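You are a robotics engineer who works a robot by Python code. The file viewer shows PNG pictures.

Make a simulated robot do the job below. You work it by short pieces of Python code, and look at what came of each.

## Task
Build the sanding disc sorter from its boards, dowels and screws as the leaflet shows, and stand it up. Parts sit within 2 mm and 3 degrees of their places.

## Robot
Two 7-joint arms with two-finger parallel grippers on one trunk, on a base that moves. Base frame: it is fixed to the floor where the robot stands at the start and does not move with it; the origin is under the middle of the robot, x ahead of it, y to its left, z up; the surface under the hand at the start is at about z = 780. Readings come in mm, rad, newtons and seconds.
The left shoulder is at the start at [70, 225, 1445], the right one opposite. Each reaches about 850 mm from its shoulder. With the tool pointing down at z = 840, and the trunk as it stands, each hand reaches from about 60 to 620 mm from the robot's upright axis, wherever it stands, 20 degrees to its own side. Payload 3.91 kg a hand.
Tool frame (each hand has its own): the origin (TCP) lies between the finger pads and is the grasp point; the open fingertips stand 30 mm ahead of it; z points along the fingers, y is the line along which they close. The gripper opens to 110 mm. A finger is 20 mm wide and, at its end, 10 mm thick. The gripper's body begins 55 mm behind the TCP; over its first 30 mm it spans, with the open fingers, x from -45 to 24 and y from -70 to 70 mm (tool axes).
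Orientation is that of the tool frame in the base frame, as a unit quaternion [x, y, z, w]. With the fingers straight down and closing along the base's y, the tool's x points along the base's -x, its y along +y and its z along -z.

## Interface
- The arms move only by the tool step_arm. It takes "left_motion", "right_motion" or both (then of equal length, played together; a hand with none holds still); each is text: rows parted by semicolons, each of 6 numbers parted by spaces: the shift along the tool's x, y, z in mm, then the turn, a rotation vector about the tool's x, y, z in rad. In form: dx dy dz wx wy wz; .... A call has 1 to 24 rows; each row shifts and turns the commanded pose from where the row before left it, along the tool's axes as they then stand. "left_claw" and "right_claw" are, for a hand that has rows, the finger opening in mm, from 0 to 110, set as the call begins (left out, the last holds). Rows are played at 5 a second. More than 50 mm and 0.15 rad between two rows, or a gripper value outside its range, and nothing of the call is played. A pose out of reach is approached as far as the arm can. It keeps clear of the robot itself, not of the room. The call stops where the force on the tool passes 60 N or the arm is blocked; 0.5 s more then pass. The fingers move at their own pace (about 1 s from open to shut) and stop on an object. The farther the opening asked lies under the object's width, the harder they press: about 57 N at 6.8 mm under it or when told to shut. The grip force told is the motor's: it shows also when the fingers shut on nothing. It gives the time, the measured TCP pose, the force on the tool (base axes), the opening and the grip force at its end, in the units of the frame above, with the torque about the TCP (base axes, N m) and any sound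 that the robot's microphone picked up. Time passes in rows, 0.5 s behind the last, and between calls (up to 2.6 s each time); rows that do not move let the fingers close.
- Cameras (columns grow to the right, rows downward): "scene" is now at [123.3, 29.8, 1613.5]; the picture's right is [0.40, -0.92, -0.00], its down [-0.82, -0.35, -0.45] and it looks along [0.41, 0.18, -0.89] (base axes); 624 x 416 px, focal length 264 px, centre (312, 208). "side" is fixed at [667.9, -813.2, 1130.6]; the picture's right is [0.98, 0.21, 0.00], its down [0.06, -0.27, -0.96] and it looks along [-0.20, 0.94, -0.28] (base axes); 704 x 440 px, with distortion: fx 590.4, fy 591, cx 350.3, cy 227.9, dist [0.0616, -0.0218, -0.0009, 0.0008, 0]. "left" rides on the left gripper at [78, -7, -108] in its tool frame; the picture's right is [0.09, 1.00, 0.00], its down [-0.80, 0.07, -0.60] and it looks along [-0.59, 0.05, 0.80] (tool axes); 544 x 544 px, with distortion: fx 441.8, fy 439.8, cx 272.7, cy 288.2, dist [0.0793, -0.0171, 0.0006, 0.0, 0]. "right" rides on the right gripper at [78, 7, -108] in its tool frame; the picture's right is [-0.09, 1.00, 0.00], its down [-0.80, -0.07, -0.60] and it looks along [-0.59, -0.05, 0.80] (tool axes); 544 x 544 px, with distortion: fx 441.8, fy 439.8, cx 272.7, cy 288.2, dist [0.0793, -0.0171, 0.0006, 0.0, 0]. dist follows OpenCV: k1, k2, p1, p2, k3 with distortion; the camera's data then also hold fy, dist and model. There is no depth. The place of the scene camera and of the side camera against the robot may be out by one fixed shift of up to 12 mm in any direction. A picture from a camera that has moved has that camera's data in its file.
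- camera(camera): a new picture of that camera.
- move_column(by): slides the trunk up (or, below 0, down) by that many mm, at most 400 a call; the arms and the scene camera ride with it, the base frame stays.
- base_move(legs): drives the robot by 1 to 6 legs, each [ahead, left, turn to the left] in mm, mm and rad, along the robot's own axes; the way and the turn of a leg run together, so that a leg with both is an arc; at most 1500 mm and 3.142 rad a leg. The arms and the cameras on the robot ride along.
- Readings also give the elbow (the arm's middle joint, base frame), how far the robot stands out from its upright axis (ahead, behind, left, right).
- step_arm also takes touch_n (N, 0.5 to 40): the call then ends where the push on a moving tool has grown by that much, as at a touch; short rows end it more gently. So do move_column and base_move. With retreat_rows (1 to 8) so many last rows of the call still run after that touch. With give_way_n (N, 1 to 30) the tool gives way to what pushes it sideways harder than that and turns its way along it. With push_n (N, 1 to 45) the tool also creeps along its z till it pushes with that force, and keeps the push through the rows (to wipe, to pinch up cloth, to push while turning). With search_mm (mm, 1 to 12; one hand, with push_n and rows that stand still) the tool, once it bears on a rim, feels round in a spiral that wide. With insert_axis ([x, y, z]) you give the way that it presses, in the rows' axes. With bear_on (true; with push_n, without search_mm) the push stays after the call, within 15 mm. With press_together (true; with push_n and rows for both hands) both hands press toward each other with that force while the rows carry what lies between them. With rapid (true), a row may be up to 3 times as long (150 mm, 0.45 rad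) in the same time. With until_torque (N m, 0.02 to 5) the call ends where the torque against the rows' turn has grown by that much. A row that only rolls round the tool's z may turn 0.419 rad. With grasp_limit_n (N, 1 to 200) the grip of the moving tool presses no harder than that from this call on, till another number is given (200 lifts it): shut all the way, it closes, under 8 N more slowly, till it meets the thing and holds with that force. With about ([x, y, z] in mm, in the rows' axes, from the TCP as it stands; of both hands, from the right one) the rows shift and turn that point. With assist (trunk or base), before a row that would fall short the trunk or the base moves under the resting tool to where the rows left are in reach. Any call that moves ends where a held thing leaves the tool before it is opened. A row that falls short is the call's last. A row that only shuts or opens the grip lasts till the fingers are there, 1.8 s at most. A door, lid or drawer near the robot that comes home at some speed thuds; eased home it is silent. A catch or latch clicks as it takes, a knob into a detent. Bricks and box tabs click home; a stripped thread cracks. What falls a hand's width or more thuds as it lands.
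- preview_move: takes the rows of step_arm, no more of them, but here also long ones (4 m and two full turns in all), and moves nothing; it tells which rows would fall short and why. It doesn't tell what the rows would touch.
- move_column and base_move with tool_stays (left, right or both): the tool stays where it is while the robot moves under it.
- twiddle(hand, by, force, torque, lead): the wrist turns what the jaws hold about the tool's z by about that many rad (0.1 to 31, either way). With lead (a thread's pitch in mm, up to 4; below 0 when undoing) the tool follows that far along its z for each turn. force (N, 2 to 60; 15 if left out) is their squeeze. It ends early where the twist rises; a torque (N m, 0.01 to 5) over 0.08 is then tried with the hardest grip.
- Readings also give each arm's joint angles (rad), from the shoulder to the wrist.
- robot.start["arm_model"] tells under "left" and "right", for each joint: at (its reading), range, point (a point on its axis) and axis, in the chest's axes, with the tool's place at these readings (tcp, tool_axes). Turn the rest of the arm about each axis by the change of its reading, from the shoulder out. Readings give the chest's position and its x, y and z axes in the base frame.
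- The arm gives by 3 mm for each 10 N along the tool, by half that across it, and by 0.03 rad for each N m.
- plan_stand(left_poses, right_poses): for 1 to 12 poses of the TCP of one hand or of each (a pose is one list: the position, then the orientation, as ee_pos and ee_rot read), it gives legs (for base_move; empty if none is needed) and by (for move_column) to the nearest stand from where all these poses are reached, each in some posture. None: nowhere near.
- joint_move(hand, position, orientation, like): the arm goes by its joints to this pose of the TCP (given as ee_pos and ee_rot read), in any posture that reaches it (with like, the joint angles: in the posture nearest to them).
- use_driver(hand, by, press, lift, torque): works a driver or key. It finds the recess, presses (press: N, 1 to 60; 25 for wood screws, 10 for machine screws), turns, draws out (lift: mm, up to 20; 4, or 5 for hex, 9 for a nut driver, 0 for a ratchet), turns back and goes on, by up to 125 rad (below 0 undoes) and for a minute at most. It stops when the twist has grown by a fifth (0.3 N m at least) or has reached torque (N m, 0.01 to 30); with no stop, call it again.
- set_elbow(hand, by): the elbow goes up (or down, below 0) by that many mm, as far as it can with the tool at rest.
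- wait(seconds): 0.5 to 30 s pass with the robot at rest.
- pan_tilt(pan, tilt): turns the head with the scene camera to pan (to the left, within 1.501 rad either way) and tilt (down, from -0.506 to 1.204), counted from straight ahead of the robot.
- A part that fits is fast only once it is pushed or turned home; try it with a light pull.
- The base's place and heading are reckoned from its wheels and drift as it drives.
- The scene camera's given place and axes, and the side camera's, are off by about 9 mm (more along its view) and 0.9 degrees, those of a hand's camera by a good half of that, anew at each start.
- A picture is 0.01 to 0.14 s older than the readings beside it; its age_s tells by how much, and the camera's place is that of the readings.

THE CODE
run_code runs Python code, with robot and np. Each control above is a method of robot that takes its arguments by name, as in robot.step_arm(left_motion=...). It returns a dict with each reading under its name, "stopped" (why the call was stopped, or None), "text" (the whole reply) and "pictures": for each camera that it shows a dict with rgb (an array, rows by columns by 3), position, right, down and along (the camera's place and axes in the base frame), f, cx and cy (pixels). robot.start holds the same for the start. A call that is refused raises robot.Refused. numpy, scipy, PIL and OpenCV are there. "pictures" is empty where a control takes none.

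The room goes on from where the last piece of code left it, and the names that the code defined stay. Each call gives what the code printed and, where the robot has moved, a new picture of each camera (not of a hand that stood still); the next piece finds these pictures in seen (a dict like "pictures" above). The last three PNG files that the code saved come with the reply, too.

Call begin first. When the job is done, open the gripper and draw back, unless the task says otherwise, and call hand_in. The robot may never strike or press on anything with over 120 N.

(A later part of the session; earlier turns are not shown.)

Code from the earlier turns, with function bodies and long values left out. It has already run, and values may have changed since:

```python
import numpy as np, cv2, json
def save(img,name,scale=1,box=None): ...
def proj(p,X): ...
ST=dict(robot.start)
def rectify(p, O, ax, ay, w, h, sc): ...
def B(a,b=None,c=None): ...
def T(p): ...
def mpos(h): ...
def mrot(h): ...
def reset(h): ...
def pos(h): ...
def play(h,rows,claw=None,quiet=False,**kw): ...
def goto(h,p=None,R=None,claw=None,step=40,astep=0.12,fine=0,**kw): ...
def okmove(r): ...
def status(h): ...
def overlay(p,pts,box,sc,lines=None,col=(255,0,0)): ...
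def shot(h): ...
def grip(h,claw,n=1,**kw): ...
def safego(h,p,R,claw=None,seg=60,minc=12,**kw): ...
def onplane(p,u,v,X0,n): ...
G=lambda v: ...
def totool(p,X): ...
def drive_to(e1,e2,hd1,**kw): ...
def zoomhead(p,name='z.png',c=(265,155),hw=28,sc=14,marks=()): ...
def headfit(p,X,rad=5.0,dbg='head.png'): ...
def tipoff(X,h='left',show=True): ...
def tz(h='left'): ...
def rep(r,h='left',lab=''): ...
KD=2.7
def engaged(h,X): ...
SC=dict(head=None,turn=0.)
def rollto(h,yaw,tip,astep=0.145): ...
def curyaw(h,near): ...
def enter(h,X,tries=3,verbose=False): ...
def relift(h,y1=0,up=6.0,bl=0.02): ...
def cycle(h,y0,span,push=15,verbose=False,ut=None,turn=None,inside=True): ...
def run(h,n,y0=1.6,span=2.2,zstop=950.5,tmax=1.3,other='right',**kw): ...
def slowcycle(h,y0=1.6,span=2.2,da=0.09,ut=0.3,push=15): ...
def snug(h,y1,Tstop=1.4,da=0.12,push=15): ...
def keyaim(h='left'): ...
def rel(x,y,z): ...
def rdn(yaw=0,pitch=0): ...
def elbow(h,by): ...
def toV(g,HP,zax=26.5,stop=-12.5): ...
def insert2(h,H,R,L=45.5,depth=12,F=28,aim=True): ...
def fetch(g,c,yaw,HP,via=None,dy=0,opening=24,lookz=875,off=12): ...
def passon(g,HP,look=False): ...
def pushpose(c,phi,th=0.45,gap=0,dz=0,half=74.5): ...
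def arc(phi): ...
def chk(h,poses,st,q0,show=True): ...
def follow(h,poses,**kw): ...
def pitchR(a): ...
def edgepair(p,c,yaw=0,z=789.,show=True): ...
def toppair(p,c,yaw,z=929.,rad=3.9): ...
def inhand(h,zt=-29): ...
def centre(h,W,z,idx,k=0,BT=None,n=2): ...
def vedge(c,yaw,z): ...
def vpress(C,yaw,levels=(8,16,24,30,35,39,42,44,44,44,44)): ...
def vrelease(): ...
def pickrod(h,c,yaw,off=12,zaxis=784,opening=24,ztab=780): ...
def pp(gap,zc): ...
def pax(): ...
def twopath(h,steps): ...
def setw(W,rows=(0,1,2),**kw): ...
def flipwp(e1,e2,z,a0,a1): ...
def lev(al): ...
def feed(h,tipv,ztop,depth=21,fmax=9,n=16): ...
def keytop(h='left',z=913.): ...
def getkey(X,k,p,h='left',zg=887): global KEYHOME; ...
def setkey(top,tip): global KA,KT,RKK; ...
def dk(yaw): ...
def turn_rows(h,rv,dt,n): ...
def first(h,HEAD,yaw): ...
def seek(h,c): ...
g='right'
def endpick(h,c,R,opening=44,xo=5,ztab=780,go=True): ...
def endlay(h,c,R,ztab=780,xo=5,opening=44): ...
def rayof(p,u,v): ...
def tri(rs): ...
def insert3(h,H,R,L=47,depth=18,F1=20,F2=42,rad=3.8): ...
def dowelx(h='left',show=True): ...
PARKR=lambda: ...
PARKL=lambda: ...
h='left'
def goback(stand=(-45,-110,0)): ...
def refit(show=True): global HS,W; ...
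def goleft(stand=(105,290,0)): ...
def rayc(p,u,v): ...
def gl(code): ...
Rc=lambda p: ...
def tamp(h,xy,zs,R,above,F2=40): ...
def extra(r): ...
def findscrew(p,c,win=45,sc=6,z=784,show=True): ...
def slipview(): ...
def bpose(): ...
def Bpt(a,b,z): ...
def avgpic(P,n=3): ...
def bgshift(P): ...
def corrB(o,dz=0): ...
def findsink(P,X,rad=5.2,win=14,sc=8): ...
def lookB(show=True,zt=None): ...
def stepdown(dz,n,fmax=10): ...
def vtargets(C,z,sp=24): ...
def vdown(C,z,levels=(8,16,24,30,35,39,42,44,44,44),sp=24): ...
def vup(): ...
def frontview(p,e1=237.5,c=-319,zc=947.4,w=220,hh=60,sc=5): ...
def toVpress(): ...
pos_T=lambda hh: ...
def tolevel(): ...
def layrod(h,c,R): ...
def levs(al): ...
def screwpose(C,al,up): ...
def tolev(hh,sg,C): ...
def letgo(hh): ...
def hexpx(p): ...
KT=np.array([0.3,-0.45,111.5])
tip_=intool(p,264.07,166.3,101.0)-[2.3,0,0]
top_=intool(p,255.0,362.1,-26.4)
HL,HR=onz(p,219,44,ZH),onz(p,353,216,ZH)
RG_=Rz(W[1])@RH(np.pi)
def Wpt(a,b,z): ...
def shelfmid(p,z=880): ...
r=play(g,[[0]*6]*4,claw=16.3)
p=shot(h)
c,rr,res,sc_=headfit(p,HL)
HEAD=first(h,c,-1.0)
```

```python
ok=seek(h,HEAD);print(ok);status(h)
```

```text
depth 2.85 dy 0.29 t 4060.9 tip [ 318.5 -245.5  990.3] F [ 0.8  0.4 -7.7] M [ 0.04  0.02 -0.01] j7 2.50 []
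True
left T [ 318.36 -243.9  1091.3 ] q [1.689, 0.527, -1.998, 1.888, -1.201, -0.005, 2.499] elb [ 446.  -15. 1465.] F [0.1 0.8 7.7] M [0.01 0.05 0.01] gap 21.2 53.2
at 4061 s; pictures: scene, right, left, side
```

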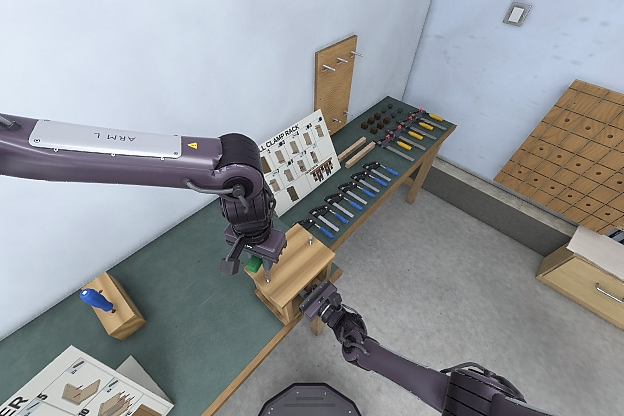

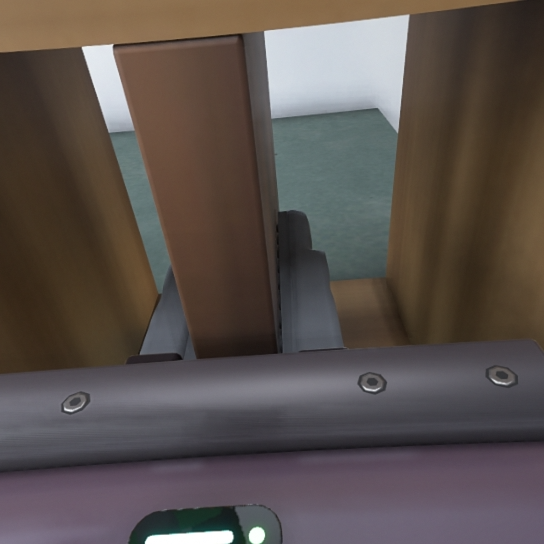

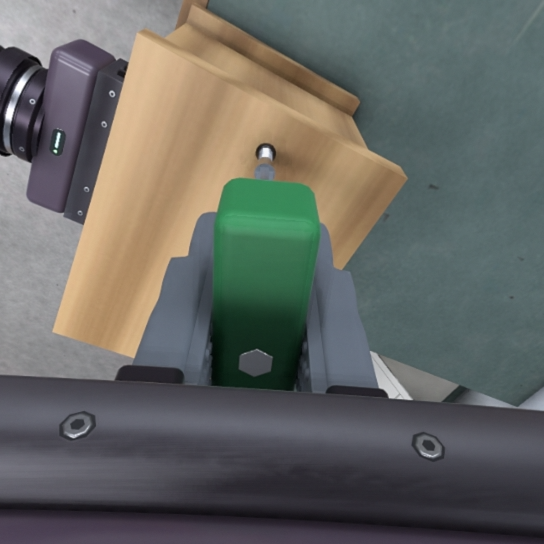

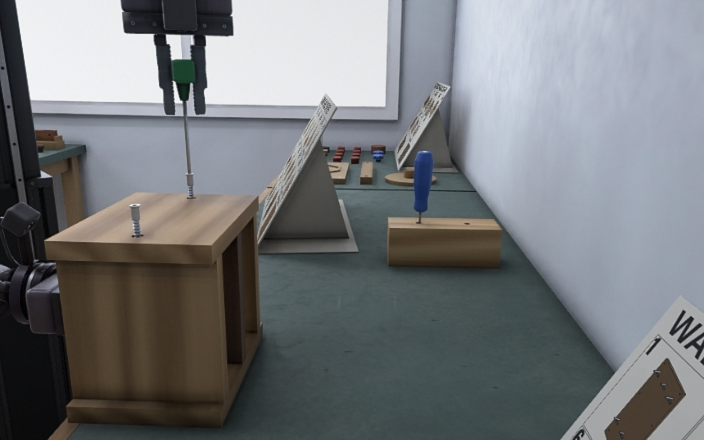

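```python
setkey(top_,tip_+[0,0.25,0])
def firststroke(h,y1=-5.05,push=17):
    SC['yaw']=curyaw(h,SC['yaw']);n=int(np.ceil((SC['yaw']-y1)/0.145));y0=SC['yaw']
    r=play(h,turn_rows(h,[0,0,SC['yaw']-y1],[0,0,0],n),push_n=push,quiet=True)
    SC['yaw']=curyaw(h,y1);SC['turn']+=y0-SC['yaw'];rep(r,h,'first');print(engaged(h,np.r_[(mpos(h)+mrot(h)@KT)[:2],tz(h)+3])[:2])
firststroke(h)
r=run(h,3,y0=-0.95,span=4.1,zstop=969.5)
```

```text
first t 4067.2 tip [ 319.1 -246.   988.9] F [ -0.9   1.9 -15. ] M [-0.04 -0.15 -0.21] j7 -1.17 []
(np.float64(2.7171702611970403), np.float64(0.05595532081736049))
k 4 turned 4.19 (8.0) t 4085.1 tip [ 317.8 -245.7  988.2] F [ -3.1   2.1 -16.2] M [-0.16 -0.31 -0.26] j7 -1.22 []
k 4 turned 4.19 (12.2) t 4102.7 tip [ 318.1 -245.3  984.7] F [ -1.2   1.4 -11.9] M [-0.13 -0.18 -0.3 ] j7 -1.25 []
k 4 turned 4.18 (16.4) t 4120.3 tip [ 317.7 -244.9  983. ] F [ -2.1   1.7 -14.8] M [-0.17 -0.25 -0.37] j7 -1.25 []
zh 986.6 real 254 s
right T [ 289.97 -323.72  874.1 ] q [0.218, 0.11, -1.141, 0.665, 0.454, 0.782, -2.557] elb [-125. -284. 1151.] F [-0.2 -2.2  0.5] M [ 0.06 -0.07  0.06] gap 18.0 8.5
at 4120 s; pictures: scene, right, left, side
```

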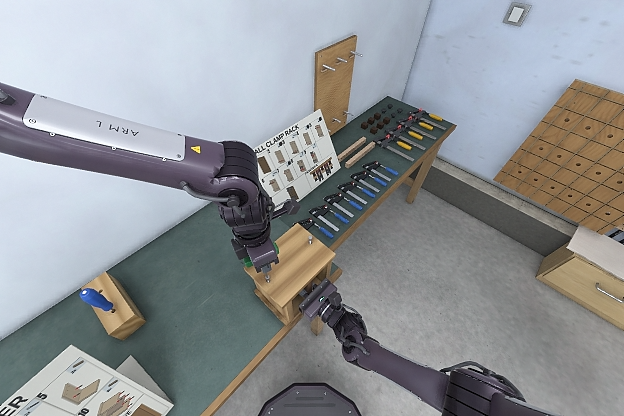

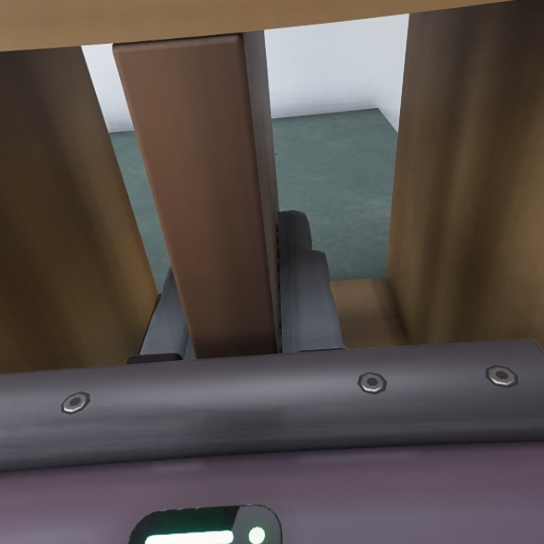

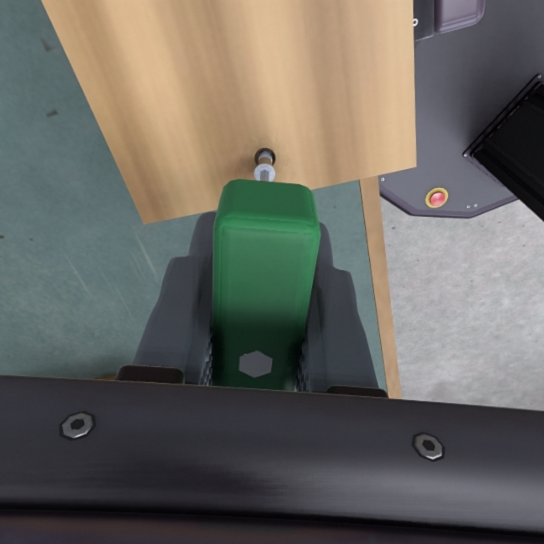

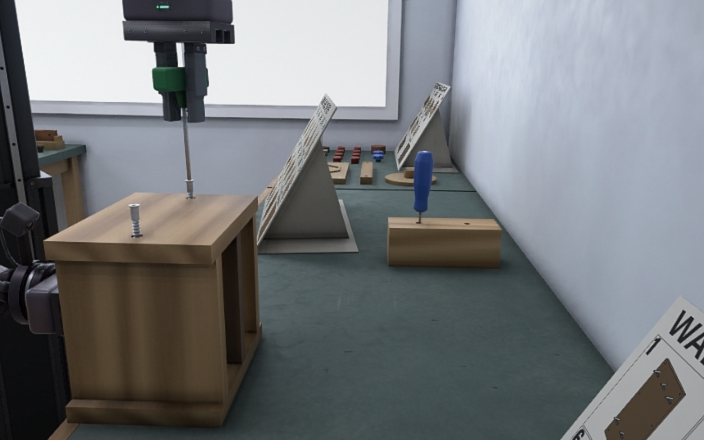

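```python
r=run(h,3,y0=-0.95,span=4.1,zstop=969.5)
```

```text
k 4 turned 4.20 (20.6) t 4137.9 tip [ 317.7 -245.5  981.5] F [ -1.4   0.2 -12.5] M [-0.06 -0.2  -0.48] j7 -1.24 []
k 4 turned 4.18 (24.8) t 4155.8 tip [ 318.8 -246.3  980. ] F [ -2.4   0.7 -14.9] M [-0.   -0.31 -0.52] j7 -1.21 []
k 4 turned 4.19 (29.0) t 4173.4 tip [ 318.6 -244.9  976.8] F [ -1.3   1.5 -11.7] M [-0.14 -0.2  -0.59] j7 -1.25 []
zh 981.1 real 254 s
right T [ 289.97 -323.72  874.1 ] q [0.215, 0.113, -1.136, 0.674, 0.447, 0.778, -2.566] elb [-124. -284. 1151.] F [ 0.7 -1.4 -0.1] M [-0.04 -0.14  0.11] gap 18.0 9.1
at 4173 s; pictures: scene, right, left, side
```

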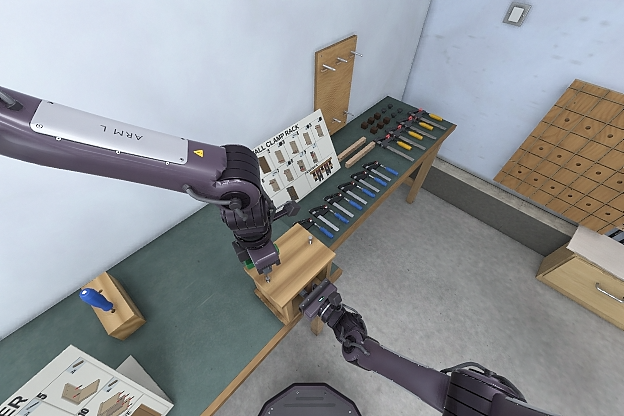

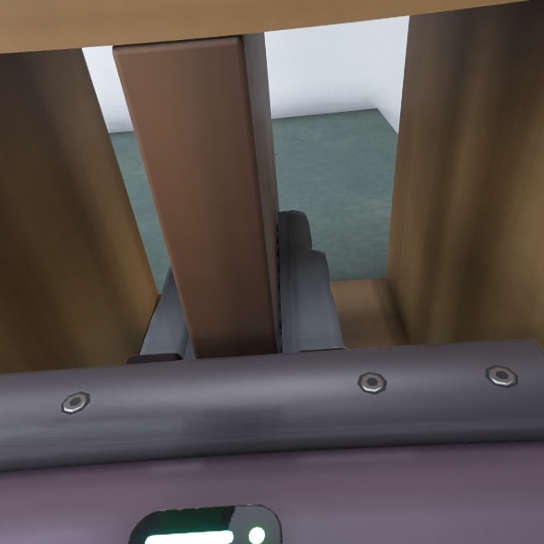

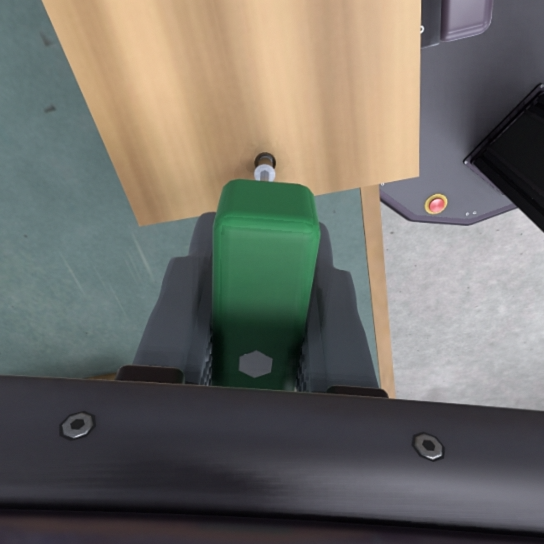

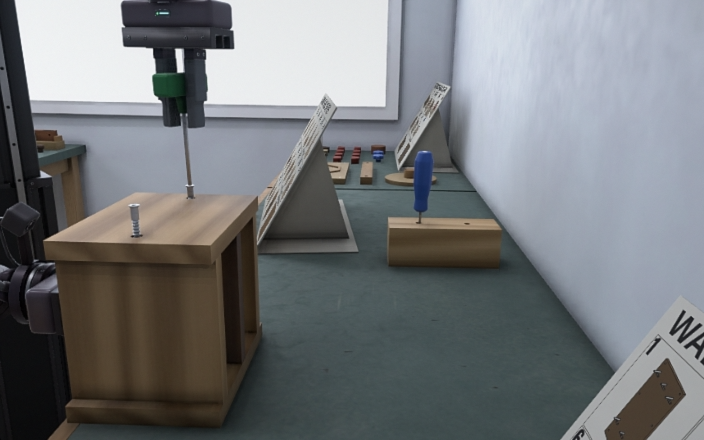

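```python
r=run(h,3,y0=-0.95,span=4.1,zstop=969.5)
```

```text
k 4 turned 4.18 (33.1) t 4191.9 tip [ 317.4 -247.3  975.4] F [ -3.9   2.1 -13.6] M [-0.12 -0.29 -0.67] j7 -1.25 []
k 4 turned 4.19 (37.3) t 4209.8 tip [ 317.1 -246.6  972.3] F [ -2.   2. -14.] M [-0.16 -0.29 -0.69] j7 -1.26 []
k 4 turned 4.19 (41.5) t 4227.3 tip [ 318.  -246.1  971.5] F [  0.7   1.  -14.5] M [-0.08  0.04 -0.78] j7 -1.24 []
zh 974.3 real 249 s
right T [ 289.97 -323.72  874.1 ] q [0.213, 0.115, -1.136, 0.679, 0.449, 0.775, -2.566] elb [-126. -287. 1148.] F [ 0.9 -1.2  0.3] M [-0.03 -0.06 -0.12] gap 18.0 8.7
at 4227 s; pictures: scene, right, left, side
```

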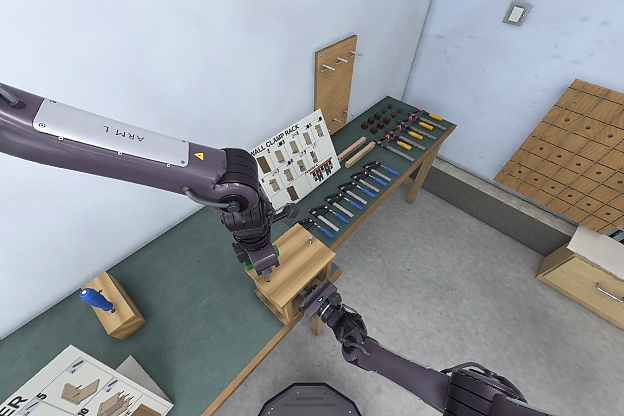

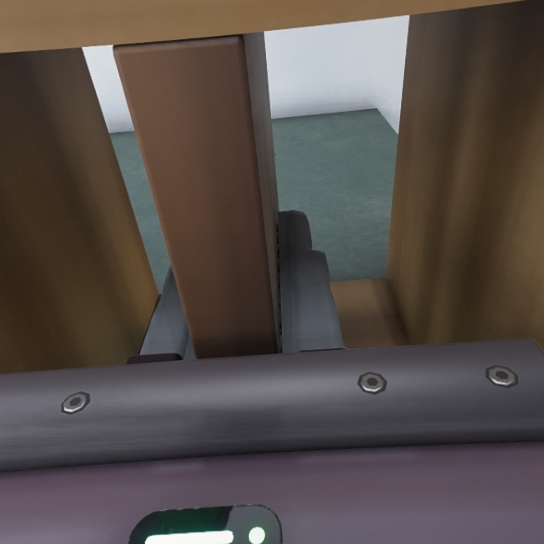

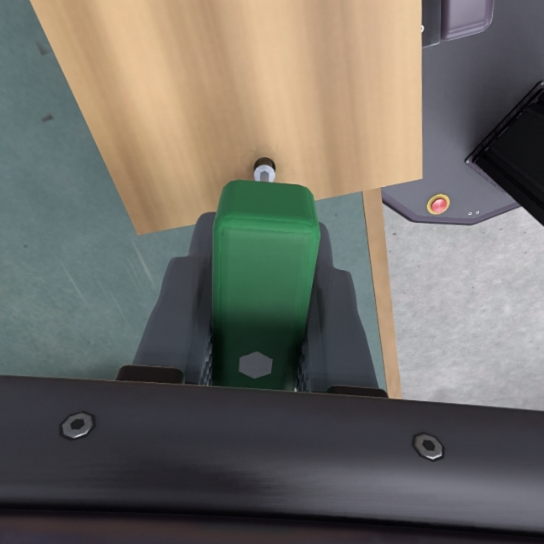

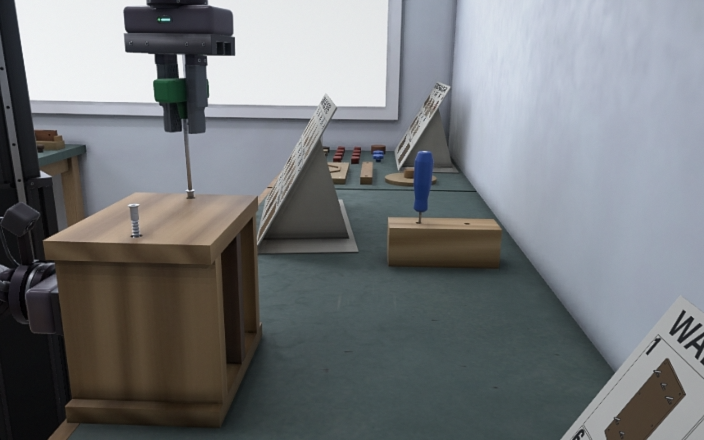

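```python
reset('right');r=play('right',[[0]*6]*4,claw=14.5)
r=run(h,3,y0=-0.95,span=4.1,zstop=969.0)
```

```text
k 4 turned 4.19 (45.7) t 4247.0 tip [ 318.2 -246.6  968.5] F [ -0.1   1.2 -12.4] M [-0.06 -0.05 -0.84] j7 -1.27 []
k 4 turned 4.19 (49.9) t 4265.7 tip [ 317.6 -245.5  966.1] F [  0.    0.7 -12.3] M [-0.03 -0.06 -0.96] j7 -1.26 []
k 4 turned 4.19 (54.1) t 4283.5 tip [ 316.6 -245.6  965.4] F [ -3.    2.2 -14.6] M [-0.15 -0.41 -0.99] j7 -1.24 []
zh 967.9 real 265 s
right T [ 289.54 -323.86  874.3 ] q [0.218, 0.11, -1.155, 0.67, 0.48, 0.768, -2.538] elb [-124. -283. 1143.] F [-1.1 -1.4  0.2] M [ 0.   -0.46  0.02] gap 17.9 28.3
at 4283 s; pictures: scene, right, left, side
```

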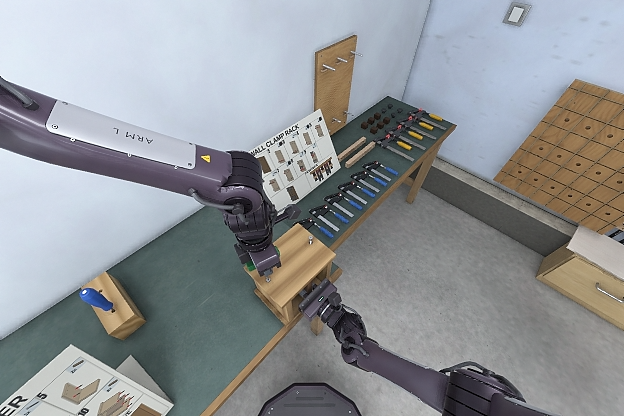

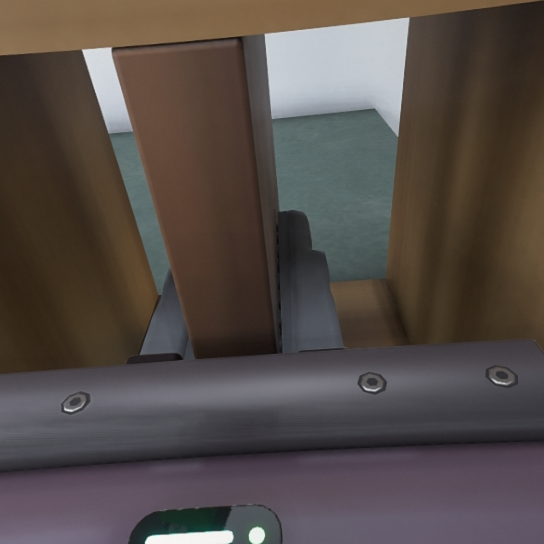

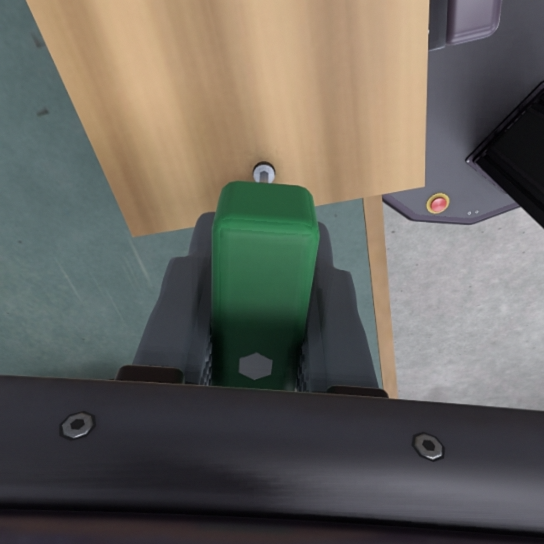

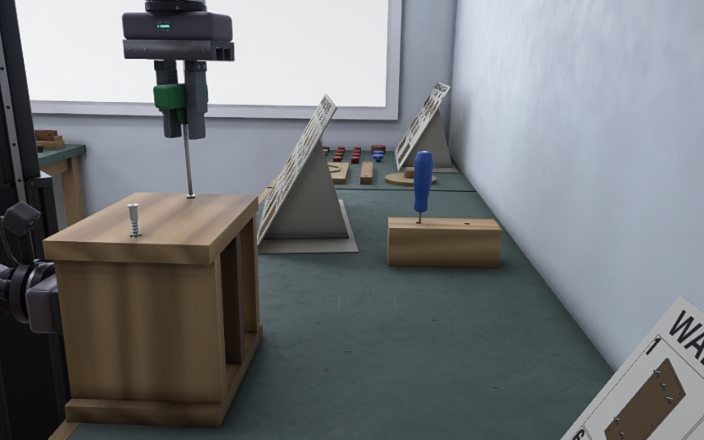

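```python
import inspect
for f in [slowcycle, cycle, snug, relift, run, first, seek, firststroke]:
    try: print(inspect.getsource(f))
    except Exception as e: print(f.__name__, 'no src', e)
print(SC); status()
```

```text
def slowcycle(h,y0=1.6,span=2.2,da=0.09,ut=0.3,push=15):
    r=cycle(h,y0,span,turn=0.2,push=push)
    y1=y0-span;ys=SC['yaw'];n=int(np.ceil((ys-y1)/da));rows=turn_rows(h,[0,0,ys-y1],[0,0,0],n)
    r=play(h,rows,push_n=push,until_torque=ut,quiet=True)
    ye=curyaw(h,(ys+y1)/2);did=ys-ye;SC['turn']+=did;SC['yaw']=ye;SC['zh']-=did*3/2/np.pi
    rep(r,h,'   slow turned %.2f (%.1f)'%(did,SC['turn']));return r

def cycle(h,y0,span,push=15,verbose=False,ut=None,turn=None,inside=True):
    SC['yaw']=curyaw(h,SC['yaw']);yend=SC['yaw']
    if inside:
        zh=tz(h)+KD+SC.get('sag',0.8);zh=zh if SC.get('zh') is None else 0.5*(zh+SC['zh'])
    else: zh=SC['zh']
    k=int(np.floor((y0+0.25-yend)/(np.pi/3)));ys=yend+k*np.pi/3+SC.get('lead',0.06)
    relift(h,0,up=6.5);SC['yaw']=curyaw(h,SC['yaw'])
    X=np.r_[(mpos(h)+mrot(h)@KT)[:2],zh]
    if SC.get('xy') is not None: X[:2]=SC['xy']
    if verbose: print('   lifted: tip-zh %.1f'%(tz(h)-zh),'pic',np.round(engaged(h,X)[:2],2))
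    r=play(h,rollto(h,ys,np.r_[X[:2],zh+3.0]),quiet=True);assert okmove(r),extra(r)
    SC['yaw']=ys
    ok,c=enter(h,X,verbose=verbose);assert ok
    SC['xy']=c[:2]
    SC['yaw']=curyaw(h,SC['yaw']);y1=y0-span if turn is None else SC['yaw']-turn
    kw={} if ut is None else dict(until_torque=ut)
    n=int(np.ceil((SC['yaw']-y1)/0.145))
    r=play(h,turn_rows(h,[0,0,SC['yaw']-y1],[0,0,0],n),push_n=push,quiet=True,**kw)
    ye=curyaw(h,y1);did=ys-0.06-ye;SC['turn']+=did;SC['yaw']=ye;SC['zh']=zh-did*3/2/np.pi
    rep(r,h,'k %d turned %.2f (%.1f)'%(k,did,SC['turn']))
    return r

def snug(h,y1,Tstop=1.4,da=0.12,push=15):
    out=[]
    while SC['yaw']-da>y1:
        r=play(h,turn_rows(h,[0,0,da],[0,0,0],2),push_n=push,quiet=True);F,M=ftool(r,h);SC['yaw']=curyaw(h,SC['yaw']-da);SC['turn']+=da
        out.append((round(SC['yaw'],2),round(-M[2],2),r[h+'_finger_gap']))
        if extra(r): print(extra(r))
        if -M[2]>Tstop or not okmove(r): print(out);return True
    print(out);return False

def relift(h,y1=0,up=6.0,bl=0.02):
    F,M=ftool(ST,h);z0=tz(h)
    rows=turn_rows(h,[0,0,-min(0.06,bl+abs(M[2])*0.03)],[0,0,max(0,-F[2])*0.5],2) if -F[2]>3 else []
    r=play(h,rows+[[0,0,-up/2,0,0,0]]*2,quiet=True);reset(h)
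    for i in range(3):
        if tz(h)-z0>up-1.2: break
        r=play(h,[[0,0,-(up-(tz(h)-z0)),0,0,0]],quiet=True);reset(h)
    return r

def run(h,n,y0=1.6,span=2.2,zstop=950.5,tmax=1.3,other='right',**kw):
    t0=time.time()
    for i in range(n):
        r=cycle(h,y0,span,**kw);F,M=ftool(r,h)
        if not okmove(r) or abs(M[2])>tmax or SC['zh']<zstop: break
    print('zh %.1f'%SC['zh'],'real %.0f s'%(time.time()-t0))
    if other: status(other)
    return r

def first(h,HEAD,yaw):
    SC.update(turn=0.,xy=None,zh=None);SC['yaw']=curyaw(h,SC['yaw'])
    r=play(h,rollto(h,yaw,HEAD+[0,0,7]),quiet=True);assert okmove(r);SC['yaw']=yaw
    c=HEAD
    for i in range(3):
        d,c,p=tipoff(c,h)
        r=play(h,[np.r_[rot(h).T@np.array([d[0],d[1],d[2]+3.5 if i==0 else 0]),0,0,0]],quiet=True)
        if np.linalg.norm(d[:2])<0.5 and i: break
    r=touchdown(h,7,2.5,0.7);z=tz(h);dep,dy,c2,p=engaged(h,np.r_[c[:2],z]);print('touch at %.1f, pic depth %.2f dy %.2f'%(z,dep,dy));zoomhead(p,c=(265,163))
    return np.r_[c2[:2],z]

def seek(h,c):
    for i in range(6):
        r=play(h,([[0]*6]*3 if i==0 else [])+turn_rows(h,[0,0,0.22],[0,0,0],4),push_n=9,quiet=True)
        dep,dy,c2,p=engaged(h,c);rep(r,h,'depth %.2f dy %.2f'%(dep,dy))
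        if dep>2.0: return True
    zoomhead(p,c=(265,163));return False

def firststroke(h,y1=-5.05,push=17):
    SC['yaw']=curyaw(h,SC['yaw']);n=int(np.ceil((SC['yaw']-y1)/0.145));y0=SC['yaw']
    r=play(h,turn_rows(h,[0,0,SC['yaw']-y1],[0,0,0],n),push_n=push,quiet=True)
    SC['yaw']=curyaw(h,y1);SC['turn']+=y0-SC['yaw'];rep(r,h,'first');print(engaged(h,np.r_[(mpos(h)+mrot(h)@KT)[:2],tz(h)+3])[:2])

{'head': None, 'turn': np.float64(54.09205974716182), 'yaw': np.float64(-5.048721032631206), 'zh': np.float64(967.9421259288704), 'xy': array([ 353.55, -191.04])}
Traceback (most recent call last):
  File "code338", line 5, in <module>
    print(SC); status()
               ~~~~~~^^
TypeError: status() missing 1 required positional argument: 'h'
at 4283 s; pictures: none, as the robot has not moved
```

```python
status('left');status('right')
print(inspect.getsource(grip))
reset('right'); r=play(g,[[0]*6]*4,claw=0); 
slowcycle(h,y0=-0.95,span=4.1,da=0.1,ut=0.4); print(SC); status('right')
```

```text
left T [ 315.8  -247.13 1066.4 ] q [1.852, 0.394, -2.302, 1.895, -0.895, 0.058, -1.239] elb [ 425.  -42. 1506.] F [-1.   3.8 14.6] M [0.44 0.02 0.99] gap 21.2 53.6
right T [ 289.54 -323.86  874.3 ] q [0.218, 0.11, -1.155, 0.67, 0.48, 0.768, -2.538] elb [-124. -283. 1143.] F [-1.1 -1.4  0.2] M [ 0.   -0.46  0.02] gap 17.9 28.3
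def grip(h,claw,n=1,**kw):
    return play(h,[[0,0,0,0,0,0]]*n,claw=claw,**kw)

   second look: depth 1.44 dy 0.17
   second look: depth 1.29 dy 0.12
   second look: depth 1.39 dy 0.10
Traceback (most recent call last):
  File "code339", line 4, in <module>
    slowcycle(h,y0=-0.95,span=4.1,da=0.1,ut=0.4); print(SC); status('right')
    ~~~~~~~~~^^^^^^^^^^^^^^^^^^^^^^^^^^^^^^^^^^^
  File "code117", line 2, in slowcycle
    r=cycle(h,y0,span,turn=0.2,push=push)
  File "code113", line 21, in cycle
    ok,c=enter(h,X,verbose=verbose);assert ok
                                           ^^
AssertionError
at 4310 s; pictures: scene, right, left, side, z.png
```

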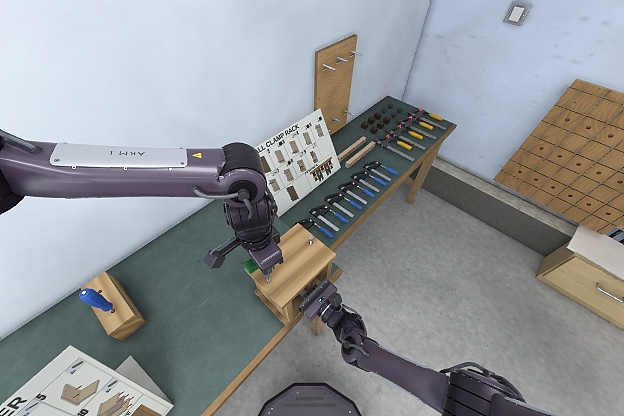

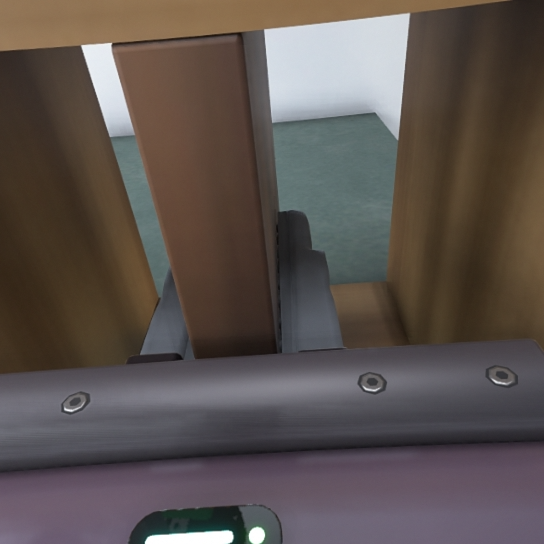

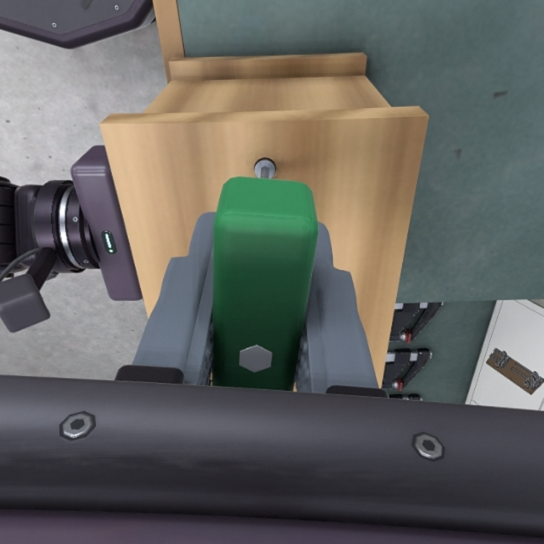

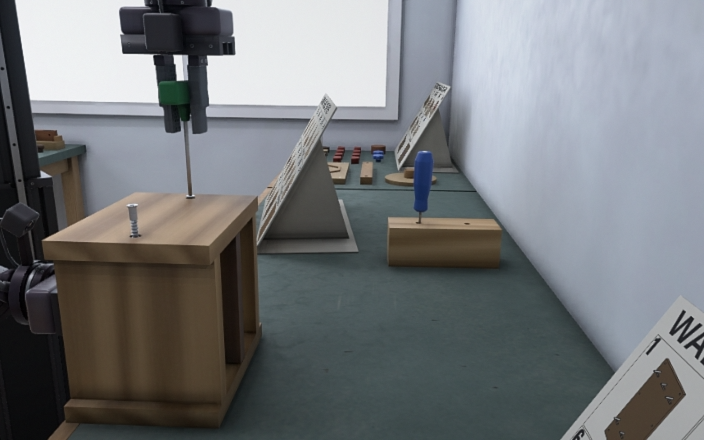

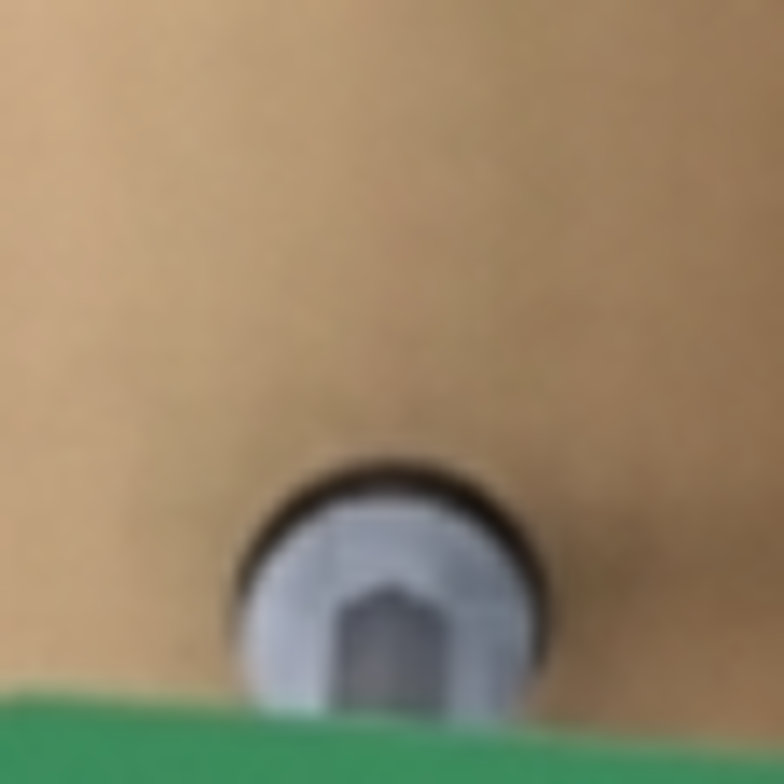

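```python
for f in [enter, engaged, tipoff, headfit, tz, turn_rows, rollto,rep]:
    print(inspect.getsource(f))
print(KD,KT,SC,tz(h)); status('left')
```

```text
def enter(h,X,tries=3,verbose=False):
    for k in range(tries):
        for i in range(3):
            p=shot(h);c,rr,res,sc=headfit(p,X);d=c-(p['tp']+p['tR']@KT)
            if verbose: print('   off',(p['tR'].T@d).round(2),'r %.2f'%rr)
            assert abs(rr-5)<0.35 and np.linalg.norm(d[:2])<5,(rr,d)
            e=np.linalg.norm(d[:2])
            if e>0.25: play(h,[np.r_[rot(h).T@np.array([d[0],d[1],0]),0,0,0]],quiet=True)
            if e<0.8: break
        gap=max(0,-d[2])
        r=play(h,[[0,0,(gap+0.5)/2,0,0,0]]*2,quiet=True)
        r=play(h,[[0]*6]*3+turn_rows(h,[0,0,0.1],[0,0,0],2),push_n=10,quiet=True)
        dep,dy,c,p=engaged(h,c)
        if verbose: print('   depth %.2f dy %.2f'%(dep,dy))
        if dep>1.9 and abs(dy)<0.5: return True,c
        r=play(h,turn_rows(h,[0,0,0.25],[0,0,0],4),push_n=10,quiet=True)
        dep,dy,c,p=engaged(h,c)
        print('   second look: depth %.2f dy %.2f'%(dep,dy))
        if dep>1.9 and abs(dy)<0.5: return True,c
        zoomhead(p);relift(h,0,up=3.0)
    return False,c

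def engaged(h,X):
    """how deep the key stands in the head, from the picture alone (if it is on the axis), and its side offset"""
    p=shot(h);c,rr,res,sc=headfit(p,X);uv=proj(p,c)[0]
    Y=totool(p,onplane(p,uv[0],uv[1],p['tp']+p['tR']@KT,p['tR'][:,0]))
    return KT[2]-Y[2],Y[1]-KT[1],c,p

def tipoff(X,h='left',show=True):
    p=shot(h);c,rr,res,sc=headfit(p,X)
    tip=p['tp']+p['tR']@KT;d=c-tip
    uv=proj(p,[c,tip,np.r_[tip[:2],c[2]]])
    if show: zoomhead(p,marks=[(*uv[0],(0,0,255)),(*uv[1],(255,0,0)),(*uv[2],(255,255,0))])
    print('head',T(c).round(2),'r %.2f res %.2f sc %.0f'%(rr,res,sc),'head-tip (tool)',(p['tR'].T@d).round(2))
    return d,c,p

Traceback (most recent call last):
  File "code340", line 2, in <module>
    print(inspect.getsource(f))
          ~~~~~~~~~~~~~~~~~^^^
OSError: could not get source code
at 4310 s; pictures: none, as the robot has not moved
```

```python
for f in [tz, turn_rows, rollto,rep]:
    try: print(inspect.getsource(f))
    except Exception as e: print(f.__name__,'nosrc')
print(KD,KT,SC,tz(h)); status('left')
p=shot(h)
for z in (966.5,967.5,968.5):
    c,rr,res,sc_=headfit(p,np.r_[SC['xy'],z]);print(T(c).round(2),rr,res,sc_, 'tip',T(p['tp']+p['tR']@KT).round(2))
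print(hexpx(p))
zoomhead(p,c=(265,163))
```

```text
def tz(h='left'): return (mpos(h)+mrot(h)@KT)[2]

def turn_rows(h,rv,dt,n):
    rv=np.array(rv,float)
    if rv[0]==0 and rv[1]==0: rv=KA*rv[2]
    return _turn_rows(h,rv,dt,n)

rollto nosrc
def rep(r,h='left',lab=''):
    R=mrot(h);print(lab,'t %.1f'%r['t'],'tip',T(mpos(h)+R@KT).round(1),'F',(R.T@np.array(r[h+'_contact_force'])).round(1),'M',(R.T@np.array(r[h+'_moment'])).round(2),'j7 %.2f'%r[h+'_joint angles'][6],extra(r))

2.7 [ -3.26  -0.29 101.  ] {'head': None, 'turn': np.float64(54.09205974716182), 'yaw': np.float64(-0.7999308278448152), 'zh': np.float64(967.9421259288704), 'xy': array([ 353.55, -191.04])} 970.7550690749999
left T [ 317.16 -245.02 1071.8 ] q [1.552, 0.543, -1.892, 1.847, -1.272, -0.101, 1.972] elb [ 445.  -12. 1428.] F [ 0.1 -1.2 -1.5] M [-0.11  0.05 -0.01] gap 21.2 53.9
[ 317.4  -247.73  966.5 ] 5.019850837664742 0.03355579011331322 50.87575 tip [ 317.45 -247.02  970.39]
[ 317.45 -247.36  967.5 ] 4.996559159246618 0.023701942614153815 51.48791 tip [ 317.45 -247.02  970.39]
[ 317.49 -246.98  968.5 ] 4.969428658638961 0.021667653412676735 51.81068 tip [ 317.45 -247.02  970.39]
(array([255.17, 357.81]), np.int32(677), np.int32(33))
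at 4311 s; pictures: z.png
```

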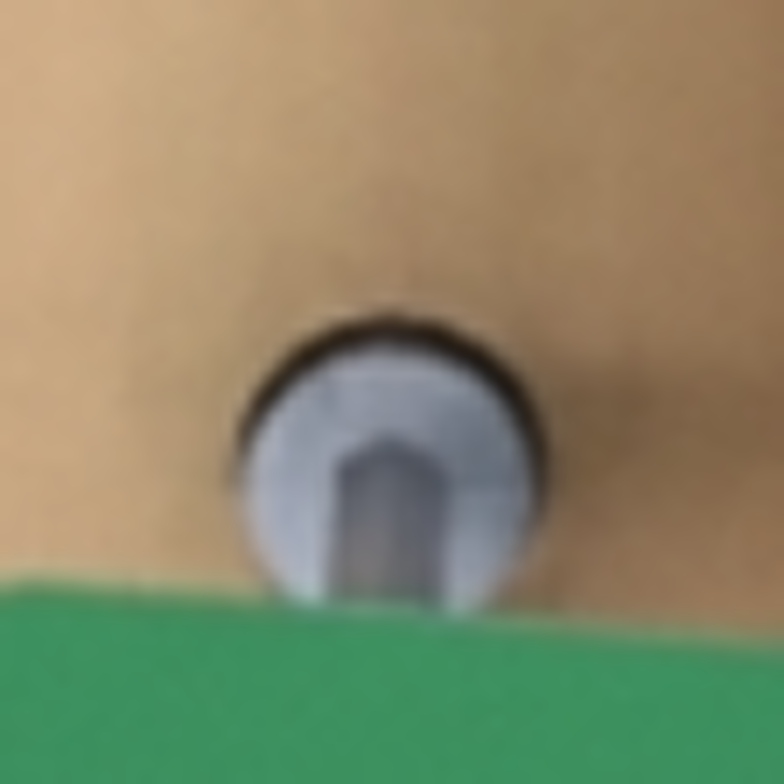

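```python
p=shot(h)
def ontoolz(p,u,v,z): return totool(p,onplane(p,u,v,p['tp']+p['tR']@np.array([0,0,z]),p['tR'][:,2]))
for uv in [(255,366),(255.17,357.8)]: print(uv,ontoolz(p,*uv,-26.4).round(2))
print('top_ px',proj(p,p['tp']+p['tR']@top_))
print('tip px',proj(p,[p['tp']+p['tR']@KT, p['tp']+p['tR']@(KT+[2.3,0,0])]))
print('tip corner',ontoolz(p,264.9,166.1,101).round(2))
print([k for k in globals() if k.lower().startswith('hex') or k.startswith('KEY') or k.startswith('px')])
ps=shot('side') if False else None
im=p['rgb'][140:400,190:340];save(cv2.resize(im,None,fx=4,fy=4,interpolation=cv2.INTER_CUBIC),'k.png')
```

```text
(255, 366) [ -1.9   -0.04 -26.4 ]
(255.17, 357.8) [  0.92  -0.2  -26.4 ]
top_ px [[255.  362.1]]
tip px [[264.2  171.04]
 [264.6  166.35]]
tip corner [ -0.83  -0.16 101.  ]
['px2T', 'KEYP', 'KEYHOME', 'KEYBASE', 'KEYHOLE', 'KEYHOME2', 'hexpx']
at 4311 s; pictures: k.png
```

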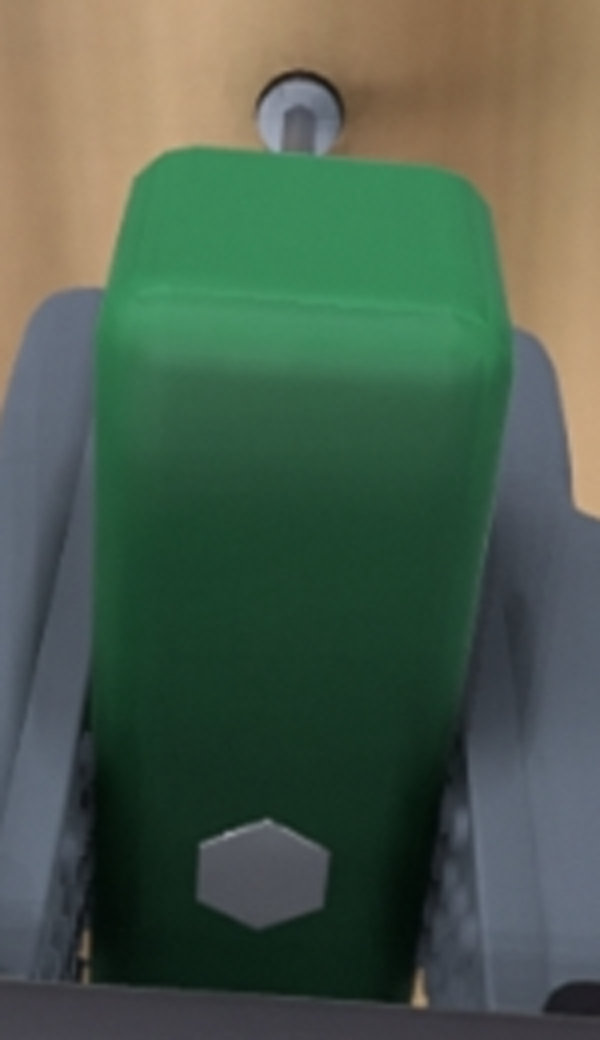

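```python
top_=np.array([-0.5,-0.13,-25.0]);tip_=np.array([-3.26,-0.29,102.4]);setkey(top_,tip_)
SC['yaw']=curyaw(h,-1.8);print('yaw',SC['yaw'],'tz',tz(h))
did=-0.86-SC['yaw'];SC['turn']+=did;SC['zh']-=did*3/2/np.pi;print(SC)
X=np.r_[SC['xy'],SC['zh']]
r=play(h,rollto(h,SC['yaw']+0.08,np.r_[X[:2],X[2]+3.0]),quiet=True);SC['yaw']+=0.08
ok,c=enter(h,X,tries=1,verbose=True);print(ok,T(c));rep(ST,h);print(hexpx(shot(h)))
```

```text
yaw -1.701850008141246 tz 969.3554417428935
{'head': None, 'turn': np.float64(54.93390975530306), 'yaw': np.float64(-1.701850008141246), 'zh': np.float64(967.5401721584575), 'xy': array([ 353.55, -191.04])}
   off [-1.39 -1.36  2.38] r 5.06
   off [-0.46  0.21  2.31] r 4.99
   depth -3.57 dy -0.65
   second look: depth -3.33 dy -0.80
False [ 316.28 -246.66  967.54]
 t 4317.6 tip [ 316.7 -248.   972.7] F [-0.1 -0.2  0.2] M [-0.04  0.01 -0.01] j7 1.75 []
(array([255.16, 357.91]), np.int32(670), np.int32(33))
at 4318 s; pictures: scene, left, side, z.png
```

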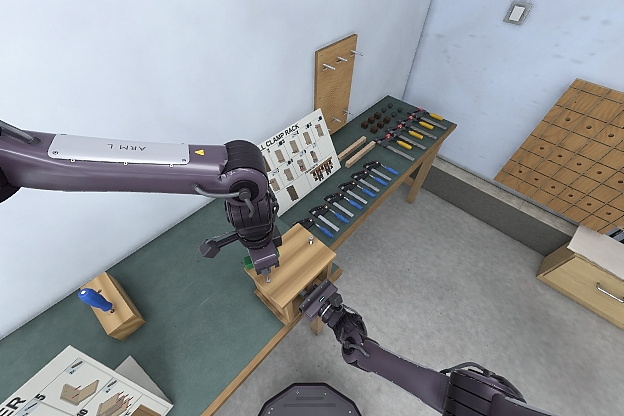

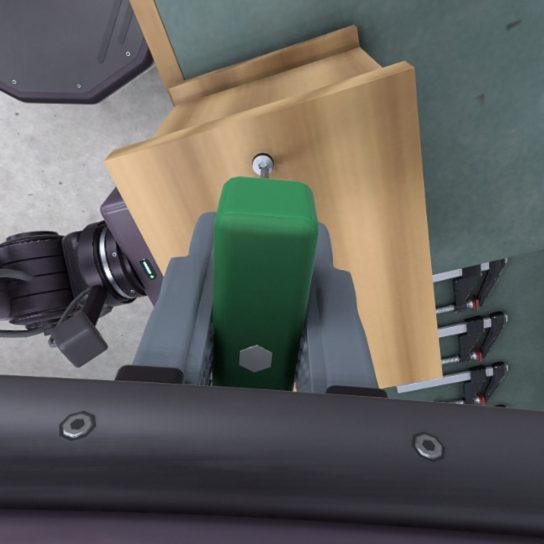

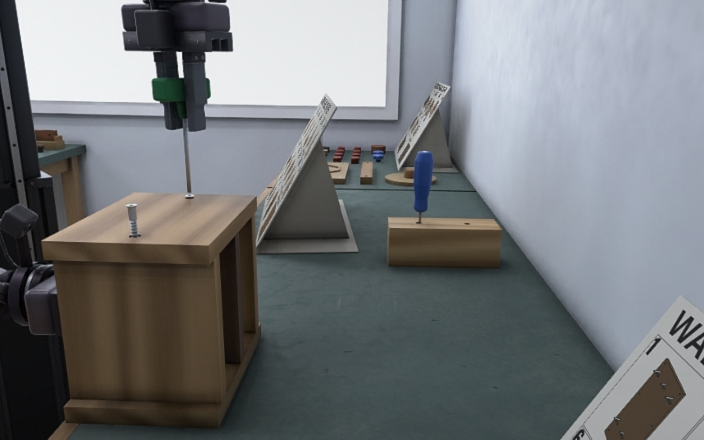

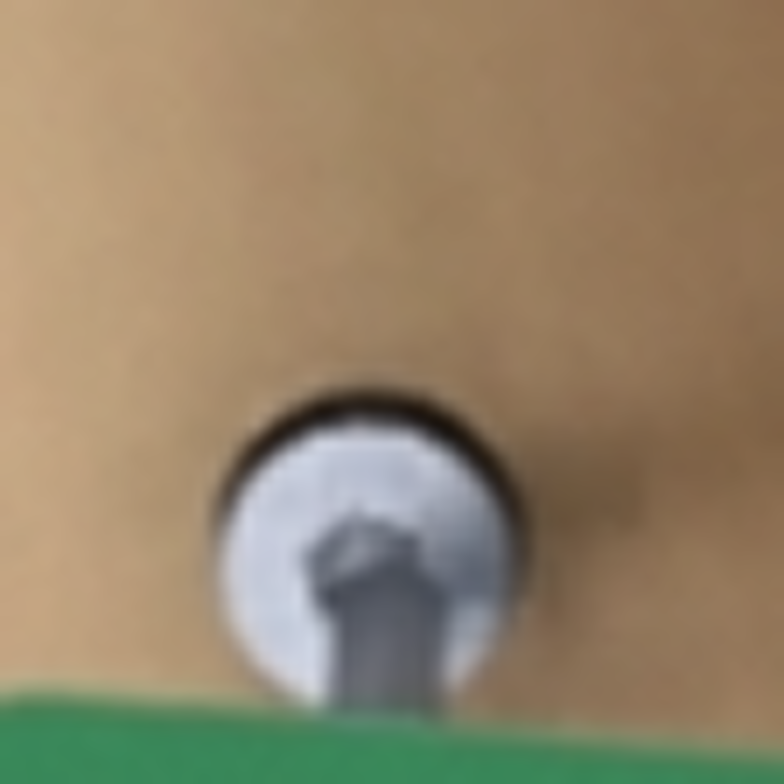

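```python
SC['zh']=969.2
SC['yaw']=curyaw(h,-1.95);print(SC['yaw'])
p=shot(h);c,rr,res,sc_=headfit(p,np.r_[SC['xy'],SC['zh']]);print(T(c),rr)
X=c.copy()
r=play(h,rollto(h,-1.62,np.r_[X[:2],X[2]+3.0]),quiet=True);SC['yaw']=-1.62
d,c,p=tipoff(X,h)
```

```text
-1.9539682402635157
[ 317.08 -246.32  969.2 ] 5.008396708284352
head [ 316.94 -245.58  969.2 ] r 4.97 res 0.02 sc 50 head-tip (tool) [-0.23 -0.99  2.43]
at 4320 s; pictures: scene, left, side, z.png
```

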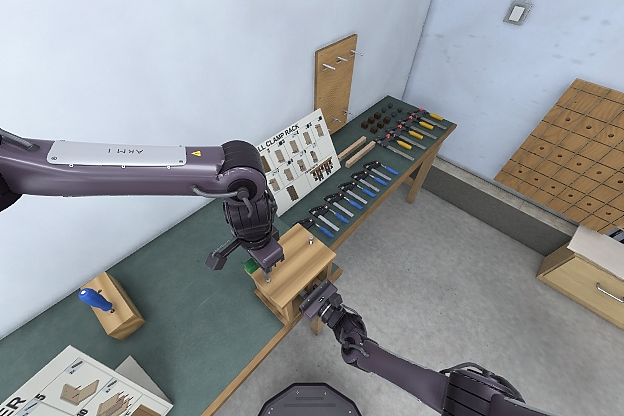

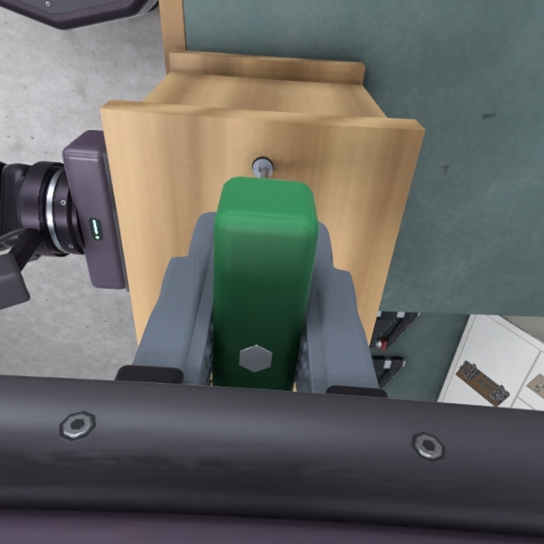

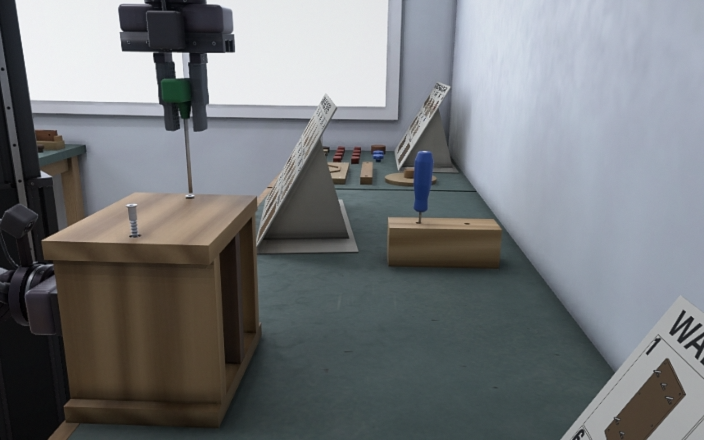

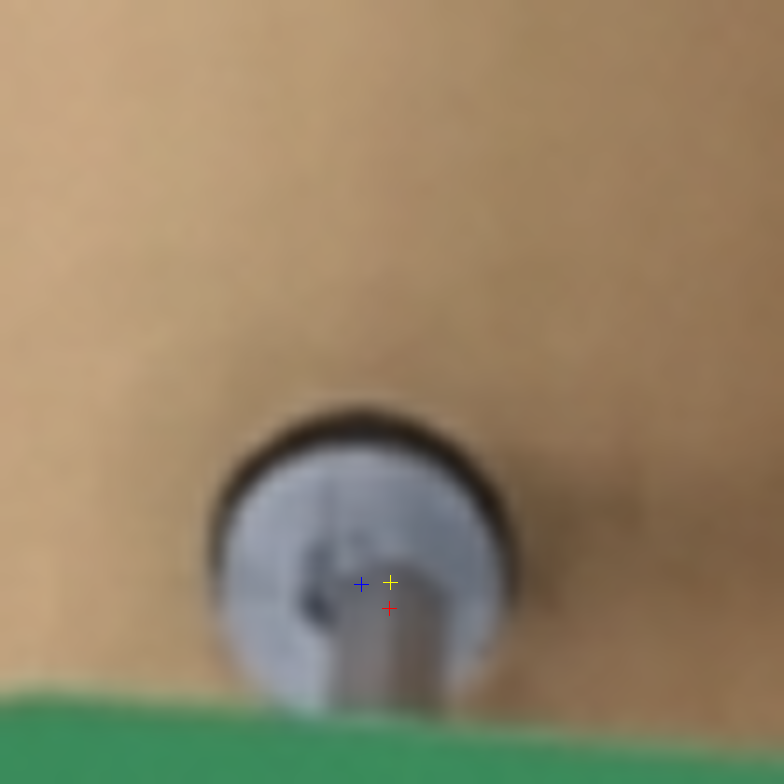

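```python
ok,c=enter(h,c,tries=1,verbose=True);print(ok,T(c));rep(ST,h);p=shot(h);print(hexpx(p));zoomhead(p,c=(265,163))
```

```text
off [-0.37 -0.78  2.43] r 4.99
   off [-0.13  0.    2.4 ] r 4.99
   depth 2.89 dy 0.05
True [ 317.54 -245.65  969.2 ]
 t 4323.7 tip [ 317.1 -245.5  965.4] F [  1.4  -0.5 -10.1] M [ 0.07  0.13 -0.57] j7 1.98 []
(array([255.13, 357.83]), np.int32(679), np.int32(33))
at 4324 s; pictures: scene, left, side, z.png
```

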